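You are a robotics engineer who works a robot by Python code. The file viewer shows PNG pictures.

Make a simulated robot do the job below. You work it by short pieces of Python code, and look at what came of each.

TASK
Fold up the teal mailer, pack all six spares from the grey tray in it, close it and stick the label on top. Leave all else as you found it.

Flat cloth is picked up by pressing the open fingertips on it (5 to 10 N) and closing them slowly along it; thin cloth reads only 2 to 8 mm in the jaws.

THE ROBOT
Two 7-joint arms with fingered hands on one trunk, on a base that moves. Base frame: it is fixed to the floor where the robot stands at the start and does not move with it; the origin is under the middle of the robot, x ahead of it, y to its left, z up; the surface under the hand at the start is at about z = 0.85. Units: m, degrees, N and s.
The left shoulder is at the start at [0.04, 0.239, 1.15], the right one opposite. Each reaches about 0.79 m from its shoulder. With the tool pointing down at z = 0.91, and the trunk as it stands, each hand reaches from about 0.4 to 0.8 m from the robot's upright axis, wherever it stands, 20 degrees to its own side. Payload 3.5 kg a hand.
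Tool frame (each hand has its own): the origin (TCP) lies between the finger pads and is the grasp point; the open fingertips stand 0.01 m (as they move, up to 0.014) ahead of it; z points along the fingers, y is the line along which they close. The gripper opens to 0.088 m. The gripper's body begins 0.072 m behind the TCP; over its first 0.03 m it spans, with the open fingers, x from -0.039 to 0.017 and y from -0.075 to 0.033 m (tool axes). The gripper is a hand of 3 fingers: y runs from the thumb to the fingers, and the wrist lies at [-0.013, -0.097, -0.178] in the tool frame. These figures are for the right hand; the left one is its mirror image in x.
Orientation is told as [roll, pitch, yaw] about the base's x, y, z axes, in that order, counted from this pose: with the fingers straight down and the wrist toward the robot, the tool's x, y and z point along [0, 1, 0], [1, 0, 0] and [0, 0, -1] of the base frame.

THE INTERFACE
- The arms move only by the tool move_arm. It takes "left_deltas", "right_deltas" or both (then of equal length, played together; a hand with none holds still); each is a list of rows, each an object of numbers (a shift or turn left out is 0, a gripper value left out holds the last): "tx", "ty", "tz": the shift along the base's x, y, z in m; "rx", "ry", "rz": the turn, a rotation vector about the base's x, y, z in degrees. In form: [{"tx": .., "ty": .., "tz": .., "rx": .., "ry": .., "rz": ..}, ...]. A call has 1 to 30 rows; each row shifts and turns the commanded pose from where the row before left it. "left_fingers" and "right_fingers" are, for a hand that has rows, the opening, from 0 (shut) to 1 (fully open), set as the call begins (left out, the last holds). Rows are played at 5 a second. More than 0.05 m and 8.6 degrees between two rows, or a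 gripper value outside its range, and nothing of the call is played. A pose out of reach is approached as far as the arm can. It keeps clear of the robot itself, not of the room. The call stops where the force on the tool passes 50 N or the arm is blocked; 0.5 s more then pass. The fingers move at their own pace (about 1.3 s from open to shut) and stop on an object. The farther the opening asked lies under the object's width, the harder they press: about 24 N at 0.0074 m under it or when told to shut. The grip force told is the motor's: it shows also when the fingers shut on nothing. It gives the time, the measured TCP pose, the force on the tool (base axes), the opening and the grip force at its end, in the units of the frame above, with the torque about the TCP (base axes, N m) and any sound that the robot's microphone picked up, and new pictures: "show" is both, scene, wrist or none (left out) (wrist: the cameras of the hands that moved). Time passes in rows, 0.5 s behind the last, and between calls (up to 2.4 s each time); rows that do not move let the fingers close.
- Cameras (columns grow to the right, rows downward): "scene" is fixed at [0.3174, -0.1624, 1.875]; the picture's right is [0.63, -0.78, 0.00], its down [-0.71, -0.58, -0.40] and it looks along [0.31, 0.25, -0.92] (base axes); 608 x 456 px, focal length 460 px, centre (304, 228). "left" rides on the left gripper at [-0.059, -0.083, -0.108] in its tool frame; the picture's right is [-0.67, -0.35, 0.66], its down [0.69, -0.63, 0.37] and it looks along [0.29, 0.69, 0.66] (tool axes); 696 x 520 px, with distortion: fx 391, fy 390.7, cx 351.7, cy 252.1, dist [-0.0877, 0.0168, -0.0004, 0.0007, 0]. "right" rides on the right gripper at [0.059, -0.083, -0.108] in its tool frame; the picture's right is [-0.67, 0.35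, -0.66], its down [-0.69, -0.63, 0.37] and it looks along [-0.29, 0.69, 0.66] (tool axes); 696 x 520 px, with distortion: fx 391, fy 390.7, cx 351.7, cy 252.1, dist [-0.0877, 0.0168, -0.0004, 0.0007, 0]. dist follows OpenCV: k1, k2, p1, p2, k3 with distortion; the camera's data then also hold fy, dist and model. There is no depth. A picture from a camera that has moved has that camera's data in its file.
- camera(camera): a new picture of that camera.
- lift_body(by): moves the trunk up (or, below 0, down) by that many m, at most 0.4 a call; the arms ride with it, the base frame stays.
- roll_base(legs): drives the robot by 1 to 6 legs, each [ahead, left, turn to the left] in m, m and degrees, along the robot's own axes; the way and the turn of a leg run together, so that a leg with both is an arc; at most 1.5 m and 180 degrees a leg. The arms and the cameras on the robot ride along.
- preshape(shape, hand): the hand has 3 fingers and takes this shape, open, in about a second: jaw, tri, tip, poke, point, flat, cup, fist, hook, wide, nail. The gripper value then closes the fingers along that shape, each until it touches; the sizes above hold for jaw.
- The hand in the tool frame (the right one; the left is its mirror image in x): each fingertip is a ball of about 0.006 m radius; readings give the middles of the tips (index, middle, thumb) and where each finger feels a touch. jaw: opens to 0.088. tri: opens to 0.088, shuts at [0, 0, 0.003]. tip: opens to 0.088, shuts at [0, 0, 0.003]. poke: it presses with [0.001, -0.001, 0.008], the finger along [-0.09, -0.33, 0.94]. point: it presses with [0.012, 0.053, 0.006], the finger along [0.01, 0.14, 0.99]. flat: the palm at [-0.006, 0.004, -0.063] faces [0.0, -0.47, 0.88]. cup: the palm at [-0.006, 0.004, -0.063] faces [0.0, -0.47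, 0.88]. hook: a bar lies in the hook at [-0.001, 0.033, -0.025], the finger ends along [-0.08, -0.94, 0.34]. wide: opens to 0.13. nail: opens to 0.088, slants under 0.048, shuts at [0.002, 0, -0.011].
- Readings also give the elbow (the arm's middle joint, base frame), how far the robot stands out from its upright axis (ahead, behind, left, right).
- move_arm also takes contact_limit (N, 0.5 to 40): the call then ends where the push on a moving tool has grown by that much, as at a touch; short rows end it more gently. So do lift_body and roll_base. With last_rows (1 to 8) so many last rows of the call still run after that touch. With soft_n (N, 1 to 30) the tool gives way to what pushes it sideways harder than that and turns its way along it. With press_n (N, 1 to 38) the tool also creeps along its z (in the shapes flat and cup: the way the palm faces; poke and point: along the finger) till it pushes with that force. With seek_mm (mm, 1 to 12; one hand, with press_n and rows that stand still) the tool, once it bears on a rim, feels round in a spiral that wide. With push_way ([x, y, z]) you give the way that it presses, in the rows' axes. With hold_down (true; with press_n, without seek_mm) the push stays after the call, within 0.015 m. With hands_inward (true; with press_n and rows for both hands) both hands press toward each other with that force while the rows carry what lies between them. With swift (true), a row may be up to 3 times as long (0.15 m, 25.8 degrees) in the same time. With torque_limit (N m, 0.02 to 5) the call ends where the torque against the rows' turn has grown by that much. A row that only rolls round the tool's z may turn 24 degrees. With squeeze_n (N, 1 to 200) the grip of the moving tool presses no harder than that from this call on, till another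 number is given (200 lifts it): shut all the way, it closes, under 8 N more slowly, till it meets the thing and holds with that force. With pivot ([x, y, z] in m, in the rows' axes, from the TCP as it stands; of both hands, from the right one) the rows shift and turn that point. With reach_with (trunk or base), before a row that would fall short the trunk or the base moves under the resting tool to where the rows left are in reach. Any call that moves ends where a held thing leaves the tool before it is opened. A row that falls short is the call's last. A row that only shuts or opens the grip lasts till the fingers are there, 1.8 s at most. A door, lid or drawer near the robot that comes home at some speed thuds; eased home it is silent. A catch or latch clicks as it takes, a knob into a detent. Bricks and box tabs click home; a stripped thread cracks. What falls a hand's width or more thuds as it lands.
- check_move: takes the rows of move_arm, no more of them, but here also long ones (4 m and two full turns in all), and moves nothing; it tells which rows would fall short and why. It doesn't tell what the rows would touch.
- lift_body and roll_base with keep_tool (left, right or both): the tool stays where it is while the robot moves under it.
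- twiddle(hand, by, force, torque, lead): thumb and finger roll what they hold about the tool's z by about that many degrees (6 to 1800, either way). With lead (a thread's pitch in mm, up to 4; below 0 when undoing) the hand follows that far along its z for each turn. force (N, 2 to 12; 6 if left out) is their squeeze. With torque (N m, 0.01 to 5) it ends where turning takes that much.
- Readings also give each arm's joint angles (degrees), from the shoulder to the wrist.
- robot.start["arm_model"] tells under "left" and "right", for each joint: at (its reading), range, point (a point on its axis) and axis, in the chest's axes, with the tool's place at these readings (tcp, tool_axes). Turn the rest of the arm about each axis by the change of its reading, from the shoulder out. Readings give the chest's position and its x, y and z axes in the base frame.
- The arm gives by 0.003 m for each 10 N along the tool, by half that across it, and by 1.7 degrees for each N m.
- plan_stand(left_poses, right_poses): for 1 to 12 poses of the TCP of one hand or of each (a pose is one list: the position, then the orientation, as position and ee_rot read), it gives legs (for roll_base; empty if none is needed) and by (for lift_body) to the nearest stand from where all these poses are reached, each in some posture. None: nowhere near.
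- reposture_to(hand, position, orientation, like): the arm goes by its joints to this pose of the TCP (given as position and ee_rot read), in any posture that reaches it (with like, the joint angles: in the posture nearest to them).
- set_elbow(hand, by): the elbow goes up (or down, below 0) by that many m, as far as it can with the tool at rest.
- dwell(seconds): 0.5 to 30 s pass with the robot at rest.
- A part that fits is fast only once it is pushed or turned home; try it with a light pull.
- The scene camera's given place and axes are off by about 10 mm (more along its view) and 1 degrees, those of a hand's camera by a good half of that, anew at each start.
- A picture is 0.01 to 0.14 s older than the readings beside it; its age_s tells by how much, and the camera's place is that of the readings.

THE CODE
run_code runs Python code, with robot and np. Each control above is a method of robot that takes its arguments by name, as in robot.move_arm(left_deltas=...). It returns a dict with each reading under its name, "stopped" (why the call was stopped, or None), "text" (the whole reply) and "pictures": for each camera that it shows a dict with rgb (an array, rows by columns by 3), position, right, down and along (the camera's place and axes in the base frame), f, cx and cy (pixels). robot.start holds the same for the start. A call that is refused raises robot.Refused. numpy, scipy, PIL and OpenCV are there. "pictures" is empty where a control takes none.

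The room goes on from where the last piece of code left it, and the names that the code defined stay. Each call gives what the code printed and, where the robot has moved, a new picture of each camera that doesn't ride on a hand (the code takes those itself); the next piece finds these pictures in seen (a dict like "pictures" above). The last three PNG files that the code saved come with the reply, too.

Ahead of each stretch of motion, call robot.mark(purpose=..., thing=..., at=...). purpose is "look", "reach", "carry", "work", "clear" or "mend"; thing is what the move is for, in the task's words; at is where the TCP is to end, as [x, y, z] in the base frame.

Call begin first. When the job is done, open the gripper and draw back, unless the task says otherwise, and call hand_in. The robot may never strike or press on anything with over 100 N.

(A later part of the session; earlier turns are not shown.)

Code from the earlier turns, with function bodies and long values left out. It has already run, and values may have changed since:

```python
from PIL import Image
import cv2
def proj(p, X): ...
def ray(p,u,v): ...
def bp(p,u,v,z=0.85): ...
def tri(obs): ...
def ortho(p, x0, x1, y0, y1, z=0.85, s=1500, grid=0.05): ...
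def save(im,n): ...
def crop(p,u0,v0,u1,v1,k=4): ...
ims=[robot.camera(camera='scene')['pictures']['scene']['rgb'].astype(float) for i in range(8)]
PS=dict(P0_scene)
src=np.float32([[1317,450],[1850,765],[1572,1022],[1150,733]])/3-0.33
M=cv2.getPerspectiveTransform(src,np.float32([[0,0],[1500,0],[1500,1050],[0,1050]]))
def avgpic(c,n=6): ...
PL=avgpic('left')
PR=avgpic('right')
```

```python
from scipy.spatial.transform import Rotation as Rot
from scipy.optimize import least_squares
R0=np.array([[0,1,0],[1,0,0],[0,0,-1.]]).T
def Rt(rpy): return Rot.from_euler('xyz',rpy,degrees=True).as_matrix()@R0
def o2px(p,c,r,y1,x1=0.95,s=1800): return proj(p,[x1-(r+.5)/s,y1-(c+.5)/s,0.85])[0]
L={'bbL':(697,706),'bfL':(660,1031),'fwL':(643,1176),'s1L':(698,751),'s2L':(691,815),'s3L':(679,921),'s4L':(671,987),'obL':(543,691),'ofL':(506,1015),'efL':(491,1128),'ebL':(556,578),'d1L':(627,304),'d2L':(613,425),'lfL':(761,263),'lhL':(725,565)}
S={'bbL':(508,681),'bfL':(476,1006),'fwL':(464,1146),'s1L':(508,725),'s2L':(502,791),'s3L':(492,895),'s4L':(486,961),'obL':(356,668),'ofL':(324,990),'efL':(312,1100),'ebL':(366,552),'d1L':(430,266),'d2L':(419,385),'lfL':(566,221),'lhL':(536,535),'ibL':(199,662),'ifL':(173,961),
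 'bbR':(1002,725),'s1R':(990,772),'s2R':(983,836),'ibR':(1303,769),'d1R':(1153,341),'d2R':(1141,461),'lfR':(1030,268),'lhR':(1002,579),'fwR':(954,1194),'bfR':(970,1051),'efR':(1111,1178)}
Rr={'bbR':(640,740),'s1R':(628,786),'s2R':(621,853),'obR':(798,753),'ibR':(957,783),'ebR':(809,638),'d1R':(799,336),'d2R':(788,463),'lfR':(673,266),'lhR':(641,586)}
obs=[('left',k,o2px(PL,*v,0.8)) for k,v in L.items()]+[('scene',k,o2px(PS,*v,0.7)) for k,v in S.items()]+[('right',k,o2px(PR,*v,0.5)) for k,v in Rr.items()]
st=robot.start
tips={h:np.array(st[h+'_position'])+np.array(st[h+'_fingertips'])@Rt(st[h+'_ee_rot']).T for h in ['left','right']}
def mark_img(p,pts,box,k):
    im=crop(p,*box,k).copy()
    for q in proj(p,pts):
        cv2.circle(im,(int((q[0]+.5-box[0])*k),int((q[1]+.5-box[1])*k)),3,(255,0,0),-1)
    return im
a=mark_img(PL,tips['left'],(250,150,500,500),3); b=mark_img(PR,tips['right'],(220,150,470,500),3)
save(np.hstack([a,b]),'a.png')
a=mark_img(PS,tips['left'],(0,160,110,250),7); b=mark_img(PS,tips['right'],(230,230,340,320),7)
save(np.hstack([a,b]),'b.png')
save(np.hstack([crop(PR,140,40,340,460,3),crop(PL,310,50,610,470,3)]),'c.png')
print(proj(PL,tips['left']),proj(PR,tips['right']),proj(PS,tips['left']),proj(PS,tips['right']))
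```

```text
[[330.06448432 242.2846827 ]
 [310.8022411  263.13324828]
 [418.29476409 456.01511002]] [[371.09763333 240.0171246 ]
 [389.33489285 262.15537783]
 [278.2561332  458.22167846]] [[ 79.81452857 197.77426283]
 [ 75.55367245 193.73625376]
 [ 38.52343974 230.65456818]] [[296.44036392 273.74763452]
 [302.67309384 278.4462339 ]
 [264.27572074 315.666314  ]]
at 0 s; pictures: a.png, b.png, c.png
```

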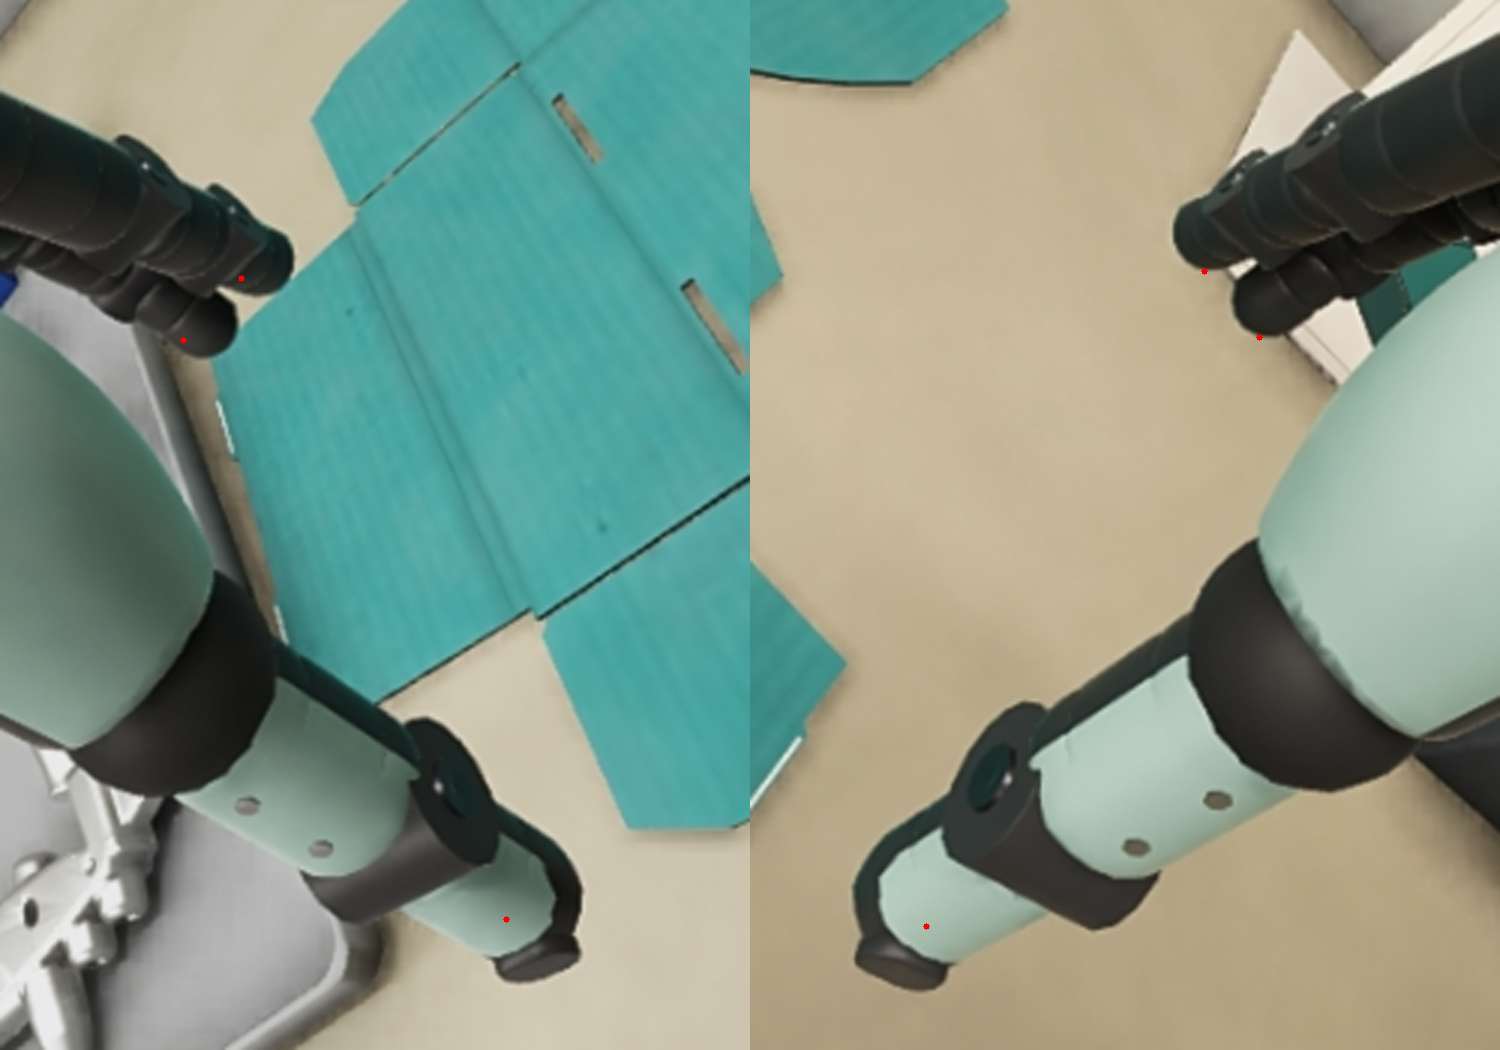

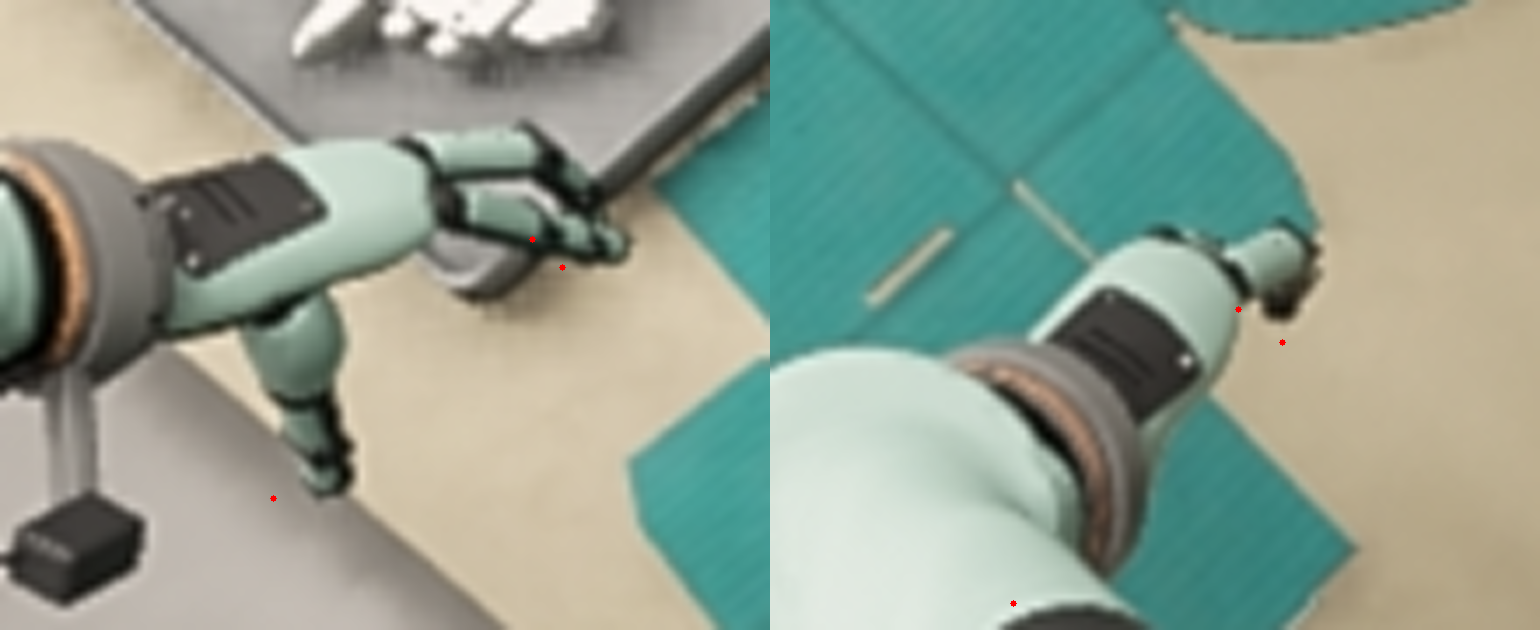

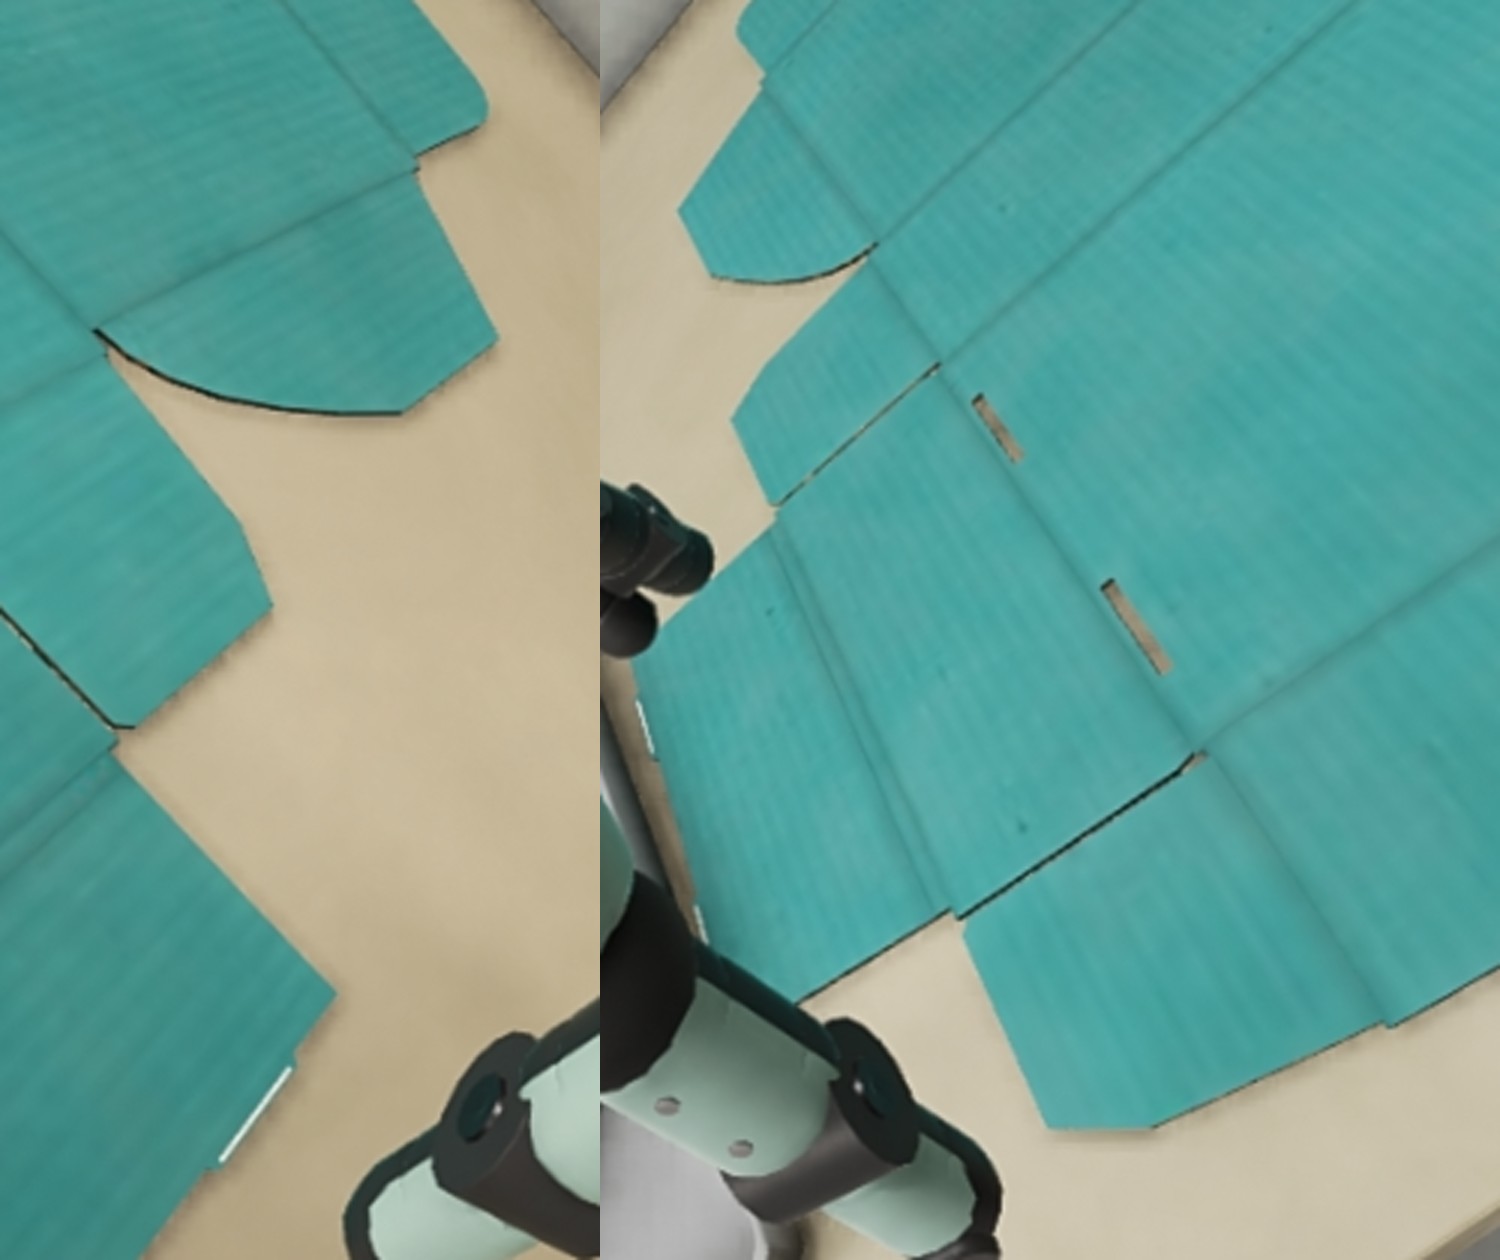

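```python
def corr(p,c):
    q=dict(p); A=np.stack([p['right'],p['down'],p['along']],1)
    q['position']=p['position']+A@c[:3]; A2=A@Rot.from_rotvec(c[3:]).as_matrix()
    q['right'],q['down'],q['along']=A2.T; return q
known=[('left',tips['left'][0],(337.3,237)),('left',tips['left'][1],(318,258.3)),('right',tips['right'][0],(370.7,228.7)),('right',tips['right'][1],(391.3,250.7)),
('scene',tips['left'][0],(87,194.2)),('scene',tips['left'][2],(46,227.8)),('scene',tips['right'][1],(302.4,272.6))]
names=sorted({k[:-1] for _,k,_ in obs})
flat=['bb','bf','s1','s2','s3','s4']
cams={'left':PL,'right':PR,'scene':PS}
def b2w(B,uvz):
    uvz=np.array(uvz,float); c,s=np.cos(B[2]),np.sin(B[2])
    return np.stack([B[0]+c*uvz[...,0]-s*uvz[...,1],B[1]+s*uvz[...,0]+c*uvz[...,1],uvz[...,2]],-1)
def w2b(B,X):
    X=np.array(X,float); c,s=np.cos(B[2]),np.sin(B[2]); dx=X[...,0]-B[0];dy=X[...,1]-B[1]
    return np.stack([c*dx+s*dy,-s*dx+c*dy,X[...,2]],-1)
B0=np.array([0.465,0.285,np.radians(-4.8)])
init={}
for c,k,uv in obs:
    q=w2b(B0,bp(cams[c],*uv)); init[k[:-1]]=[q[0],abs(q[1]),0.002]
def unpack(x):
    C={n:x[6*i:6*i+6] for i,n in enumerate(['left','right','scene'])}
    return C,x[18:21],x[21],dict(zip(names,x[22:].reshape(-1,3)))
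def res(x):
    C,B,zt,P=unpack(x); r=[]
    cc={n:corr(cams[n],C[n]) for n in C}
    for c,k,uv in obs:
        p=P[k[:-1]]; X=b2w(B,[p[0],p[1]*(1 if k[-1]=='L' else -1),zt+p[2]])
        r+=list((proj(cc[c],X)[0]-uv)/(0.5 if c=='scene' else 0.8))
    for c,X,uv in known: r+=list((proj(cc[c],X)[0]-uv)/(1.0 if c=='scene' else 2.5))
    for n in C:
        s=1 if n=='scene' else 0.55
        r+=list(C[n][:3]/(0.008*s))+list(C[n][3:]/np.radians(0.8*s))
    for n in names: r.append((P[n][2]-0.002)/(0.0002 if n in flat else 0.006))
    r.append((zt-0.85)/0.004); r.append((P['bb'][0]+P['bf'][0])/1e-4); r.append((P['bb'][1]-P['bf'][1])/1e-3)
    return np.array(r)
x0=np.r_[np.zeros(18),B0,0.85,np.array([init[n] for n in names]).ravel()]
sol=least_squares(res,x0,x_scale=0.001)
CAL,B,zt,P=unpack(sol.x)
print(sol.cost,len(sol.fun),B[:2],np.degrees(B[2]),zt)
for n in CAL: print(n,(CAL[n][:3]*1000).round(1),np.degrees(CAL[n][3:]).round(2))
cov=np.linalg.inv(sol.jac.T@sol.jac); sd=np.sqrt(np.diag(cov))
print(sd[18:22])
for i,n in enumerate(names): print(n,(P[n]*1000).round(1),(sd[22+3*i:25+3*i]*1000).round(1))
```

```text
21.233496080863272 158 [0.45592154 0.28751454] -5.679131110159941 0.8510733825177748
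left [-1.   2.2 -0.7] [ 0.15 -0.64 -0.62]
right [0.1 4.9 3. ] [-0.07 -0.22  0.08]
scene [  3.2   3.5 -23.8] [-0.32 -0.26  0.24]
[0.00146783 0.00102925 0.00303435 0.0019958 ]
bb [ 91.9 140.    2. ] [0.6 0.7 0.2]
bf [-91.9 140.1   2. ] [0.6 0.7 0.2]
d1 [318.3 204.5   0.8] [1.9 1.1 1.7]
d2 [250.9 204.9  -0.5] [1.6 1.  1.6]
eb [155.8 225.9   1.5] [1.4 1.1 1.7]
ef [-155.4  226.8    2.2] [0.9 1.2 1.8]
fw [-172.8  140.2    2.3] [1.  0.8 2. ]
ib [ 84.7 313.    3.1] [1.  1.4 2. ]
if [-84.4 312.8   2. ] [1.4 5.  6. ]
lf [352.3 131.7  -0.7] [2.1 0.9 1.7]
lh [175.5 132.3   0.5] [1.2 0.8 1.3]
ob [ 92.5 226.2   1.3] [1.1 1.  1.6]
of [-92.5 225.6   2.6] [1.2 1.7 2.6]
s1 [ 66.3 136.2   2. ] [0.7 0.7 0.2]
s2 [ 29.7 136.    2. ] [0.6 0.7 0.2]
s3 [-29.7 136.4   2. ] [0.8 0.9 0.2]
s4 [-66.9 136.7   2. ] [0.8 0.8 0.2]
at 0 s; pictures: none, as the robot has not moved
```

```python
AM=robot.start['arm_model']
def fk(h,q,full=False):
    m=AM[h]; R=np.eye(3); t=np.zeros(3); pts=[];axs=[]
    for i in range(7):
        a=np.array(m['axis'][i]);a/=np.linalg.norm(a); p=np.array(m['point'][i])
        pts.append(R@p+t);axs.append(R@a)
        Ri=Rot.from_rotvec(a*np.radians(q[i]-m['at'][i])).as_matrix()
        t=R@(p-Ri@p)+t; R=R@Ri
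    X=R@np.array(m['tcp'])+t; A=R@np.array(m['tool_axes']).T
    return (X,A,np.array(pts),np.array(axs)) if full else (X,A)
CH=(np.array(st['chest position']),np.array(st['chest axes']).T)
def ik(h,X,A,q0,ch=None,it=60):
    ch=ch or CH
    Xc=ch[1].T@(np.array(X)-ch[0]); Ac=ch[1].T@A
    lim=np.array(AM[h]['range']); q=np.array(q0,float); mid=lim.mean(1); hw=(lim[:,1]-lim[:,0])/2
    for k in range(it):
        x,a,pts,axs=fk(h,q,True)
        e=np.r_[Xc-x,0.2*Rot.from_matrix(Ac@a.T).as_rotvec()]
        J=np.vstack([np.cross(axs,x-pts).T,0.2*axs.T])
        Jp=J.T@np.linalg.inv(J@J.T+1e-4*np.eye(6))
        g=-((q-mid)/hw)**5*0.25*(k<it-8)
        dq=Jp@e+(np.eye(7)-Jp@J)@g
        dq*=min(1,0.3/max(1e-9,np.abs(dq).max()))
        q=np.clip(q+np.degrees(dq),lim[:,0],lim[:,1])
    x,a,pts,axs=fk(h,q,True)
    err=np.linalg.norm(Xc-x)+0.2*np.linalg.norm(Rot.from_matrix(Ac@a.T).as_rotvec())
    return q,err,min((q-lim[:,0]).min(),(lim[:,1]-q).min()),ch[0]+ch[1]@pts[3]
def ori(yaw=0,pitch=0,roll=0):
    # roll about tool-y heading, pitch (+: fingers side low), then yaw
    return Rot.from_euler('xyz',[roll,pitch,yaw],degrees=True).as_matrix()@R0
qR=np.array(st['right_joint angles']);qL=np.array(st['left_joint angles'])
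for h,q0,sg in [('right',qR,1),('left',qL,-1)]:
  for nm,X,A in [('front thumb scoop',[0.38,-0.03*sg,0.86],ori(0,-15)),('front thumb scoop',[0.45,-0.03*sg,0.86],ori(20*sg,-15)),('front 45',[0.38,-0.05*sg,0.86],ori(45*sg,-15)),('hold',[0.55,-0.05*sg,0.86],ori(60*sg,0)),('side scoop',[0.55,-0.3*sg,0.86],ori(90*sg,-15)),('side in',[0.55,-0.1*sg,0.90],ori(90*sg,20)),('side in',[0.55,-0.1*sg,0.90],ori(90*sg,-30)),('back',[0.73,-0.15*sg,0.86],ori(0,20)),('back',[0.73,-0.2*sg,0.86],ori(90*sg,-15)),('lid',[0.62,-0.15*sg,1.08],ori(60*sg,-40))]:
    q,e,m,el=ik(h,X,A,q0); print(h,nm,X,q.round(),round(e,3),round(m),el.round(2))
```

```text
right front thumb scoop [0.38, -0.03, 0.86] [ 133.    1. -135.  129. -163.   84.  -28.] 0.0 1 [ 0.31 -0.08  1.28]
right front thumb scoop [0.45, -0.03, 0.86] [ 132.    9. -147.  125. -164.   68.  -26.] 0.142 0 [ 0.32 -0.12  1.29]
right front 45 [0.38, -0.05, 0.86] [  53.   57.  -71.  137. -164.   64. -138.] 0.111 0 [ 0.26 -0.44  1.04]
right hold [0.55, -0.05, 0.86] [ 118.   30. -142.   86. -128.  -13. -103.] 0.0 5 [ 0.36 -0.24  1.26]
right side scoop [0.55, -0.3, 0.86] [  90.   57. -126.   52. -145.  -84.  -98.] 0.0 19 [ 0.32 -0.41  1.16]
right side in [0.55, -0.1, 0.9] [  94.   37.  -88.   63.  -90.   77. -172.] 0.323 0 [ 0.37 -0.3   1.16]
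right side in [0.55, -0.1, 0.9] [  96.   48. -122.   70. -135.  -64. -106.] 0.0 25 [ 0.35 -0.36  1.18]
right back [0.73, -0.15, 0.86] [  91.   20. -100.   19.  -87.   67. -165.] 0.099 7 [ 0.37 -0.22  1.12]
right back [0.73, -0.2, 0.86] [  84.   28. -125.    9. -140.  -88.  -82.] 0.107 7 [ 0.36 -0.28  1.08]
right lid [0.62, -0.15, 1.08] [ 110.   68. -116.   85. -131.  -37. -105.] 0.0 31 [ 0.29 -0.42  1.26]
left front thumb scoop [0.38, 0.03, 0.86] [ -66.  147.   68.  142.   76. -125.  172.] 0.37 0 [0.25 0.42 1.27]
left front thumb scoop [0.45, 0.03, 0.86] [ 40.  31. -51. 123.  33. -94.  82.] 0.0 21 [0.24 0.35 0.93]
left front 45 [0.38, 0.05, 0.86] [ 29.  43. -46. 135.  43. -73.  51.] 0.0 9 [0.19 0.42 0.94]
left hold [0.55, 0.05, 0.86] [-65. 147.  44.  92.  26.   6.  86.] 0.335 0 [0.25 0.43 1.26]
left side scoop [0.55, 0.3, 0.86] [  49.   40.   -6.   52.  132. -122.  -47.] 0.0 32 [0.28 0.39 1.  ]
left side in [0.55, 0.1, 0.9] [-66. 147.  66.  77. 148. -57. -39.] 0.308 0 [0.25 0.42 1.26]
left side in [0.55, 0.1, 0.9] [  48.   23.   -7.   69.  124. -103.  -39.] 0.0 40 [0.28 0.32 0.95]
left back [0.73, 0.15, 0.86] [-66. 147.  56.  51. 138. -48.  43.] 0.523 0 [0.25 0.42 1.26]
left back [0.73, 0.2, 0.86] [  82.   23.  -18.    2.  117. -102.  -74.] 0.109 0 [0.37 0.26 1.11]
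left lid [0.62, 0.15, 1.08] [-65. 147.  55.  74.  35.  46.  54.] 0.1 0 [0.25 0.42 1.26]
at 0 s; pictures: none, as the robot has not moved
```

```python
def rpy(A): return Rot.from_matrix(A@R0.T).as_euler('xyz',degrees=True)
def pose(X,A): return [float(v) for v in list(X)+list(rpy(A))]
for X,A in [([0.66,-0.2,0.86],ori(-90,35)),([0.70,-0.2,0.86],ori(-90,35)),([0.74,-0.2,0.86],ori(-90,35)),([0.78,-0.2,0.86],ori(-90,35)),([0.33,-0.1,0.86],ori(0,-15)),([0.3,-0.1,0.86],ori(0,-15))]:
    r=robot.plan_stand(right_poses=[pose(X,A)]); print(X,r if not isinstance(r,dict) else r['text'])
def rotm(a,th):
    K=np.array([[0,-a[2],a[1]],[a[2],0,-a[0]],[-a[1],a[0],0]])
    return np.eye(3)+np.sin(th)[:,None,None]*K+(1-np.cos(th))[:,None,None]*(K@K)
def fkb(h,Q):
    m=AM[h];N=len(Q);R=np.tile(np.eye(3),(N,1,1));t=np.zeros((N,3));pts=[];axs=[]
    for i in range(7):
        a=np.array(m['axis'][i]);a/=np.linalg.norm(a);p=np.array(m['point'][i])
        pts.append(R@p+t);axs.append(R@a)
        Ri=rotm(a,np.radians(Q[:,i]-m['at'][i]))
        t=np.einsum('nij,nj->ni',R,p-Ri@p)+t;R=R@Ri
    return R@np.array(m['tcp'])+t,R@np.array(m['tool_axes']).T,np.stack(pts,1),np.stack(axs,1)
def ikb(h,X,A,Q=None,ch=None,N=150,it=50,pull=0.2):
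    ch=ch or CH
    Xc=ch[1].T@(np.array(X)-ch[0]);Ac=ch[1].T@A
    lim=np.array(AM[h]['range']);mid=lim.mean(1);hw=(lim[:,1]-lim[:,0])/2
    if Q is None: Q=mid+hw*np.random.default_rng(0).uniform(-.9,.9,(N,7))
    Q=np.array(Q,float)
    for k in range(it+1):
        x,a,pts,axs=fkb(h,Q)
        e=np.hstack([Xc-x,0.2*Rot.from_matrix(Ac@a.transpose(0,2,1)).as_rotvec()])
        if k==it: break
        J=np.concatenate([np.cross(axs,x[:,None]-pts),0.2*axs],2).transpose(0,2,1)
        Jp=J.transpose(0,2,1)@np.linalg.inv(J@J.transpose(0,2,1)+1e-4*np.eye(6))
        g=-((Q-mid)/hw)**7*pull*(k<it-6)
        dq=np.einsum('nij,nj->ni',Jp,e)+np.einsum('nij,nj->ni',np.eye(7)-Jp@J,g)
        dq*=np.minimum(1,0.4/np.maximum(1e-9,np.abs(dq).max(1)))[:,None]
        Q=np.clip(Q+np.degrees(dq),lim[:,0],lim[:,1])
    err=np.linalg.norm(e,axis=1);mar=np.minimum(Q-lim[:,0],lim[:,1]-Q).min(1)
    return Q,err,mar,ch[0]+pts[:,3]@ch[1].T
def show_ik(h,X,A,ch=None):
    Q,e,m,el=ikb(h,X,A,ch=ch); ok=e<0.002
    if not ok.any(): print('   none',e.min().round(3)); return
    for s in (1,-1):
        idx=[i for i in np.where(ok)[0] if np.sign(Q[i,5])==s and abs(Q[i,2])<100 and Q[i,0]>-30]
        idx=sorted(idx,key=lambda i:el[i,2])
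        for i in idx[::max(1,len(idx)//2)][:3]: print('   ',Q[i].round(),round(m[i]),el[i].round(2))
for nm,X,A in [('front thumb',[0.35,-0.1,0.86],ori(0,-15)),('side thumb',[0.5,-0.3,0.86],ori(90,-15)),('side index',[0.5,-0.3,0.86],ori(-90,25)),('shovel',[0.66,-0.2,0.86],ori(-127,60)),('handshake',[0.55,-0.17,1.0],ori(0,0,90)),('down',[0.55,-0.1,0.9],ori(0,0)),('pinch wall',[0.5,-0.14,0.88],ori(-90,0)),('pinch wall',[0.5,-0.14,0.88],ori(90,0))]:
    print(nm); show_ik('right',X,A)
```

```text
[0.66, -0.2, 0.86] legs: [[0.075, 0.0, 0.0]]
by: -0.1
[0.7, -0.2, 0.86] legs: [[0.075, 0.0, 0.0], [0.0, 0.0, 15.0]]
by: -0.1
[0.74, -0.2, 0.86] legs: [[0.15, 0.0, 0.0], [0.0, 0.0, 15.0]]
by: 0.0
[0.78, -0.2, 0.86] legs: [[0.15, 0.0, 0.0], [0.0, 0.0, 30.0]]
by: 0.0
[0.33, -0.1, 0.86] legs: []
by: 0.1
[0.3, -0.1, 0.86] legs: []
by: 0.1
front thumb
    [  14.   24.  -48.  143.  116.  120. -170.] 1 [ 0.11 -0.34  0.86]
    [-16. -14. -32. 141. 123.  85. 160.] 3 [-0.04 -0.15  0.87]
    [  -1.    7.  -38.  142.    3. -103.   60.] 2 [ 0.02 -0.26  0.84]
    [   5.   15.  -42.  142.    9. -111.   74.] 2 [ 0.06 -0.3   0.85]
side thumb
    [  38.   48.  -10.   71. -115.  112.   62.] 49 [ 0.23 -0.44  0.99]
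    [ 46.  63. -40.  72. -81.  90.  65.] 70 [ 0.23 -0.47  1.05]
    [ 76.  72. -96.  72. -36.  73.  51.] 51 [ 0.27 -0.47  1.15]
    [  37.   41.   -0.   71.  134. -123.  -38.] 30 [ 0.23 -0.42  0.97]
    [  37.   43.   -3.   71.  135. -119.  -40.] 29 [ 0.23 -0.42  0.97]
    [  40.   55.  -23.   71.  143. -102.  -52.] 21 [ 0.23 -0.46  1.01]
side index
    [ 52. -13.  43.  97.  71. 150. 169.] 3 [ 0.27 -0.15  0.94]
    [  78.   70.  -82.   98. -129.   96.  -71.] 35 [ 0.28 -0.46  1.16]
    [  90.   70.  -99.   98. -118.   85.  -66.] 46 [ 0.29 -0.45  1.19]
    [  57.  -17.   51.   98.   -1. -139.   99.] 6 [ 0.27 -0.13  0.95]
    [  62.  -20.   59.   98.  -12. -130.   90.] 3 [ 0.28 -0.11  0.97]
    [ 89.  70. -99.  98. 111. -85. 163.] 9 [ 0.29 -0.45  1.19]
shovel
    [  63.   -3.   47.   63.  129.  121. -111.] 20 [ 0.32 -0.19  0.98]
    [  68.   47.  -58.   63. -115.   74.  -49.] 49 [ 0.32 -0.38  1.07]
    [ 86.  51. -95.  63. -79.  54. -47.] 52 [ 0.34 -0.38  1.14]
    [  54.   14.   11.   62.   65. -116.  169.] 3 [ 0.31 -0.27  0.97]
    [  81.  -11.   85.   63.   -6. -108.  127.] 12 [ 0.34 -0.14  1.05]
    [ 87.  51. -97.  63. 131. -53. 161.] 11 [ 0.34 -0.37  1.15]
handshake
    [  39.   -7.   42.   97. -149.  107.  170.] 2 [ 0.22 -0.2   0.89]
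    [  25.   35.   -3.   96.  -87.   50. -165.] 7 [ 0.18 -0.4   0.92]
    [ 71.  74. -91.  97.  52.  40.  99.] 47 [ 0.25 -0.48  1.14]
    [ 30.   8.  23.  96. 104. -85.  55.] 31 [ 0.2  -0.27  0.88]
    [ 26.  39.  -8.  96. 123. -45.  38.] 41 [ 0.18 -0.41  0.93]
    [  76.   74.  -97.   97. -103.  -43.  -61.] 47 [ 0.26 -0.48  1.15]
down
    [ 41. -12.   1. 102. 123. 118. 147.] 11 [ 0.23 -0.15  0.91]
    [  52.   28.  -34.  103.  164.  115. -168.] 0 [ 0.29 -0.33  0.97]
    [  98.   49.  -99.  104. -148.   71. -107.] 16 [ 0.35 -0.35  1.2 ]
    [  41.   -5.   -5.  102.   31. -121.   55.] 18 [ 0.24 -0.19  0.9 ]
    [  44.   10.  -17.  102.   46. -122.   72.] 33 [ 0.26 -0.25  0.92]
    [ 96.  50. -96. 104.  71. -73. 112.] 40 [ 0.35 -0.36  1.19]
pinch wall
    [  93.   35.  -92.   87.  129. -134. -149.] 23 [ 0.37 -0.29  1.15]
    [  93.   34.  -92.   87.  129. -133. -150.] 22 [ 0.37 -0.29  1.15]
pinch wall
    [ 44.   5.  12.  90. 152. 160.  42.] 4 [ 0.26 -0.24  0.92]
    [  59.   52.  -48.   91. -105.   80.  107.] 53 [ 0.29 -0.42  1.05]
    [  44.   24.   -8.   90.  110. -126.  -10.] 38 [ 0.27 -0.32  0.94]
    [  46.   34.  -20.   90.  113. -110.  -16.] 51 [ 0.27 -0.37  0.97]
at 0 s; pictures: scene
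```

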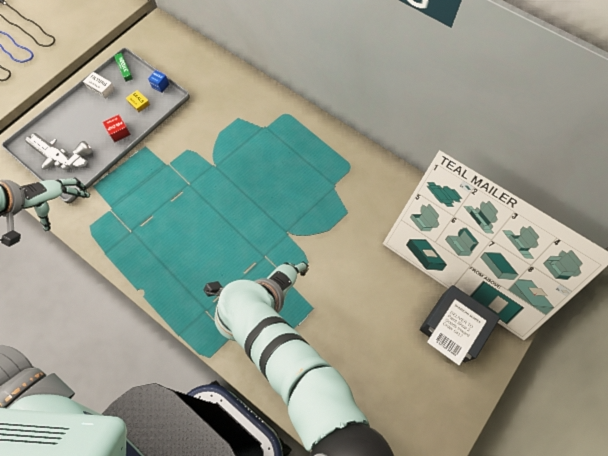

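```python
from scipy.spatial.transform import Slerp
ST=dict(robot.start)
def upd(r):
    global CH
    ST.update({k:v for k,v in r.items() if k not in('pictures',)})
    if 'chest position' in r: CH=(np.array(r['chest position']),np.array(r['chest axes']).T)
    return r
def cur(h): return np.array(ST[h+'_position']),Rt(ST[h+'_ee_rot'])
def tipsw(h):
    X,A=cur(h); return X+np.array(ST[h+'_fingertips'])@A.T
def brief(r,hs=('left','right')):
    print('t',r.get('clock'),'stopped:',r.get('stopped'))
    for h in hs:
        if h+'_position' in r: print(' ',h,r[h+'_position'],r[h+'_ee_rot'],'F',r[h+'_force'],'gap',r[h+'_finger_gap'],'grip',r[h+'_grasp_force'],'q',np.round(r[h+'_joint angles']).astype(int).tolist())
    for l in r['text'].split('\n'):
        if not any(l.startswith(s) for s in ['clock','chest','stands','trunk','robot x']) and not any(l.startswith(h+'_'+k) for h in('left','right') for k in ['position','ee_rot','force:','wrist_torque','finger_gap','grasp_force','shape','fingertips','joint','elbow']): print('  |',l)
def dense(start,wps,smooth=0.0):
    Ps=[start]+list(wps); out=[]
    for (X0,A0),(X1,A1) in zip(Ps[:-1],Ps[1:]):
        X0=np.array(X0,float);X1=np.array(X1,float); rv=Rot.from_matrix(A1@A0.T).as_rotvec()
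        n=max(1,int(max(np.linalg.norm(X1-X0)/0.002,np.degrees(np.linalg.norm(rv))/0.5)))
        for t in np.arange(n)/n: out.append((X0+(X1-X0)*t,Rot.from_rotvec(rv*t).as_matrix()@A0))
    out.append((np.array(Ps[-1][0],float),Ps[-1][1])); return out
def mkrows(start,wps,step=0.035,ang=7.0,n=None,ease=True):
    D=dense(start,wps)
    c=np.r_[0,np.cumsum([max(np.linalg.norm(b[0]-a[0])/step,np.degrees(Rot.from_matrix(b[1]@a[1].T).magnitude())/ang) for a,b in zip(D[:-1],D[1:])])]
    m=max(1,int(np.ceil(c[-1]))+(1 if ease and c[-1]>2 else 0)) if n is None else n
    w=np.ones(m)
    if ease and m>3: w[0]=w[-1]=0.5
    s=np.cumsum(w)/w.sum()*c[-1]; rows=[]; prev=D[0]; poses=[]
    for si in s:
        i=min(np.searchsorted(c,si-1e-9),len(D)-1); i0=max(i-1,0); f=0 if c[i]==c[i0] else (si-c[i0])/(c[i]-c[i0])
        p=(D[i0][0]+(D[i][0]-D[i0][0])*f,D[i][1])
        d=p[0]-prev[0]; rv=np.degrees(Rot.from_matrix(p[1]@prev[1].T).as_rotvec())
        rows.append(dict(zip(['tx','ty','tz','rx','ry','rz'],map(float,np.r_[d,rv])))); prev=p; poses.append(p)
    return rows,poses
def plan(step=0.035,ang=7.0,ease=True,**W):
    n=max(len(mkrows(cur(h),w,step,ang,None,ease)[0]) for h,w in W.items())
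    return {h:mkrows(cur(h),w,step,ang,n,ease)[0] for h,w in W.items()}
def go(left=None,right=None,step=0.035,ang=7.0,lf=None,rf=None,still=0,ease=True,quiet=False,**kw):
    W={h:w for h,w in(('left',left),('right',right)) if w is not None}
    R=plan(step,ang,ease,**W)
    for h in R: R[h]=R[h]+[{}]*still
    n=len(next(iter(R.values()))); k=int(np.ceil(n/30)); m=int(np.ceil(n/k))
    for i in range(0,n,m):
        a={h+'_deltas':R[h][i:i+m] for h in R}
        if lf is not None and 'left' in R: a['left_fingers']=lf
        if rf is not None and 'right' in R: a['right_fingers']=rf
        r=upd(robot.move_arm(**a,**kw))
        if r['stopped']: break
    if not quiet or r['stopped']:
        brief(r,list(W))
        for h in W: print('   miss',h,((cur(h)[0]-W[h][-1][0])*1000).round(1),round(np.degrees(Rot.from_matrix(cur(h)[1]@W[h][-1][1].T).magnitude()),1))
    return r
def chk(left=None,right=None):
    W={h:w for h,w in(('left',left),('right',right)) if w is not None}
    n=min(30,max(len(mkrows(cur(h),w)[0]) for h,w in W.items()))
    r=robot.check_move(**{h+'_deltas':mkrows(cur(h),w,n=n,ease=False)[0] for h,w in W.items()})
    print(r['text'])
def pic(c,n=1):
    p=avgpic(c,n) if n>1 else robot.camera(camera=c)['pictures'][c]
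    q=corr(p,CAL[c]); q['raw']=p; q['name']=c; return q
def up2(p,k=2): return cv2.resize(p['rgb'],None,fx=k,fy=k,interpolation=cv2.INTER_CUBIC)
def track(h,poses,q0=None,ch=None,pr=True):
    q=np.array([q0 if q0 is not None else ST[h+'_joint angles']],float)
    for X,A in poses:
        q,e,m,el=ikb(h,X,A,q,ch=ch,it=25,pull=0.1)
        if pr: print('  ',np.round(X,3),q[0].round().astype(int),'err',round(e[0],3),'mar',round(m[0]),'elb',el[0].round(2))
    return q[0]
ZT=0.851
def bw(u,v,w): return b2w(B,[u,v,ZT+w])
def bo(yaw=0,pitch=0,roll=0): return ori(yaw+np.degrees(B[2]),pitch,roll)
print('hold'); show_ik('right',bw(0,-0.03,0.08),bo(90,0)); show_ik('right',bw(0,-0.03,0.01),bo(75,0))
chk(left=[(bw(-0.165,0.10,0.03),bo(0,-15)),(bw(-0.165,0.10,0.005),bo(0,-15)),(bw(-0.12,0.10,0.06),bo(0,-15)),(bw(-0.03,0.10,0.06),bo(0,-15))])
chk(left=[(bw(-0.165,0.11,0.03),bo(-15,-15)),(bw(-0.165,0.11,0.005),bo(-15,-15)),(bw(-0.12,0.11,0.06),bo(-15,-15)),(bw(-0.03,0.11,0.06),bo(-15,-15))])
track('left',[(bw(-0.165,0.10,0.1),bo(0,-5)),(bw(-0.165,0.10,0.005),bo(0,-15)),(bw(-0.12,0.10,0.06),bo(0,-15)),(bw(-0.03,0.10,0.06),bo(0,-15))])
```

```text
hold
    [  84.   -9.  -47.   53. -137.   78.  140.] 14 [ 0.33 -0.09  1.07]
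    [  90.   -4.  -61.   53. -119.   68.  146.] 19 [ 0.34 -0.1   1.1 ]
    [ 99.  -1. -77.  53. -98.  57. 150.] 22 [ 0.35 -0.1   1.14]
    [ 79. -14. -35.  52.  76. -86.   2.] 9 [ 0.31 -0.08  1.05]
    [ 86.  -7. -52.  53.  90. -75.   4.] 16 [ 0.33 -0.1   1.08]
    [  74.  -11.  -51.   55. -152.   70.  160.] 12 [ 0.31 -0.1   1.02]
    [  79.   -8.  -59.   55. -143.   65.  165.] 7 [ 0.32 -0.1   1.04]
    [  79.   -8.  -60.   55. -142.   65.  166.] 6 [ 0.32 -0.1   1.04]
    [ 66. -19. -34.  54.  54. -79.  12.] 4 [ 0.28 -0.08  1.  ]
    [ 79.  -8. -60.  55.  73. -65.  21.] 15 [ 0.32 -0.1   1.04]
every row is in reach
left fingertips at the last pose, as now bent (base frame): [[0.482, 0.379, 0.924], [0.485, 0.392, 0.923], [0.387, 0.393, 0.899]]
every row is in reach
left fingertips at the last pose, as now bent (base frame): [[0.48, 0.377, 0.924], [0.486, 0.389, 0.923], [0.392, 0.415, 0.899]]
   [0.302 0.403 0.951] [-35  59  44 143  88 -76  38] err 0.0 mar 1 elb [-0.08  0.5   1.05]
   [0.302 0.403 0.856] [-33  35  28 137  69 -59  10] err 0.0 mar 7 elb [-0.12  0.41  0.96]
   [0.346 0.399 0.911] [-24  45  30 138  72 -70  27] err 0.0 mar 6 elb [-0.06  0.46  0.97]
   [0.436 0.39  0.911] [ -4  52  16 127  67 -72  35] err 0.0 mar 17 elb [0.03 0.48 0.96]
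at 0 s; pictures: scene
```

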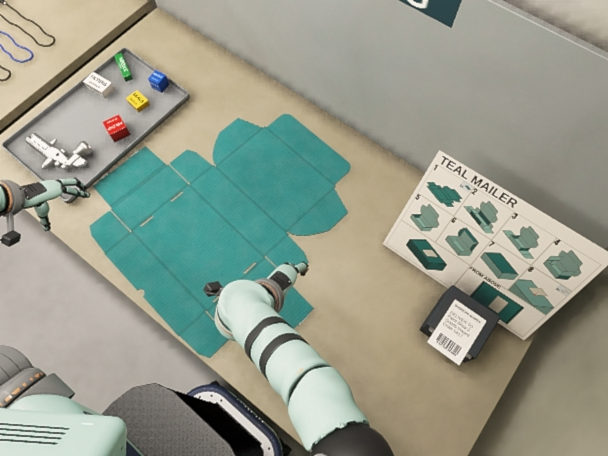

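```python
Xh=bw(0.0,-0.03,0.07);Ah=bo(85,0)
robot.mark(purpose='reach',thing='teal mailer (hold its floor)',at=[float(v) for v in bw(0,-0.03,0.01)])
r=upd(robot.reposture_to(hand='right',position=[float(v) for v in Xh],orientation=[float(v) for v in rpy(Ah)],like=[88,-4,-58,53,92,-70,5]))
brief(r)
PR1=pic('right',3)
robot.mark(purpose='reach',thing='teal mailer front wall',at=[float(v) for v in bw(-0.165,0.10,0.01)])
r=upd(robot.preshape(shape='nail',hand='left')); brief(r,['left']); print(ST['left_fingertips'])
PL1=pic('left',3)
save(up2(PR1),'a.png');save(up2(PL1),'b.png');save(up2(pic('scene',3),3),'c.png')
```

```text
t 4.3 stopped: None
  left [0.3133, 0.4649, 1.0439] [-0.1, 0.1, -0.1] F [-0.6, 0.9, 0.1] gap 0.0875 grip 0.0 q [-41, 73, 66, 130, 113, -87, 42]
  right [0.4527, 0.257, 0.9224] [-0.1, -0.1, 79.5] F [0.0, 0.4, 0.4] gap 0.0877 grip 0.1 q [91, -2, -66, 57, 95, -64, 12]
t 5.2 stopped: None
  left [0.3133, 0.465, 1.0439] [-0.1, 0.1, -0.1] F [0.7, 0.4, -0.1] gap 0.0884 grip 0.0 q [-41, 73, 66, 130, 113, -87, 42]
[[-0.001, 0.0487, 0.0024], [0.0087, -0.0028, -0.0384], [0.0003, -0.0494, 0.0008]]
at 5 s; pictures: scene, a.png, b.png, c.png
```

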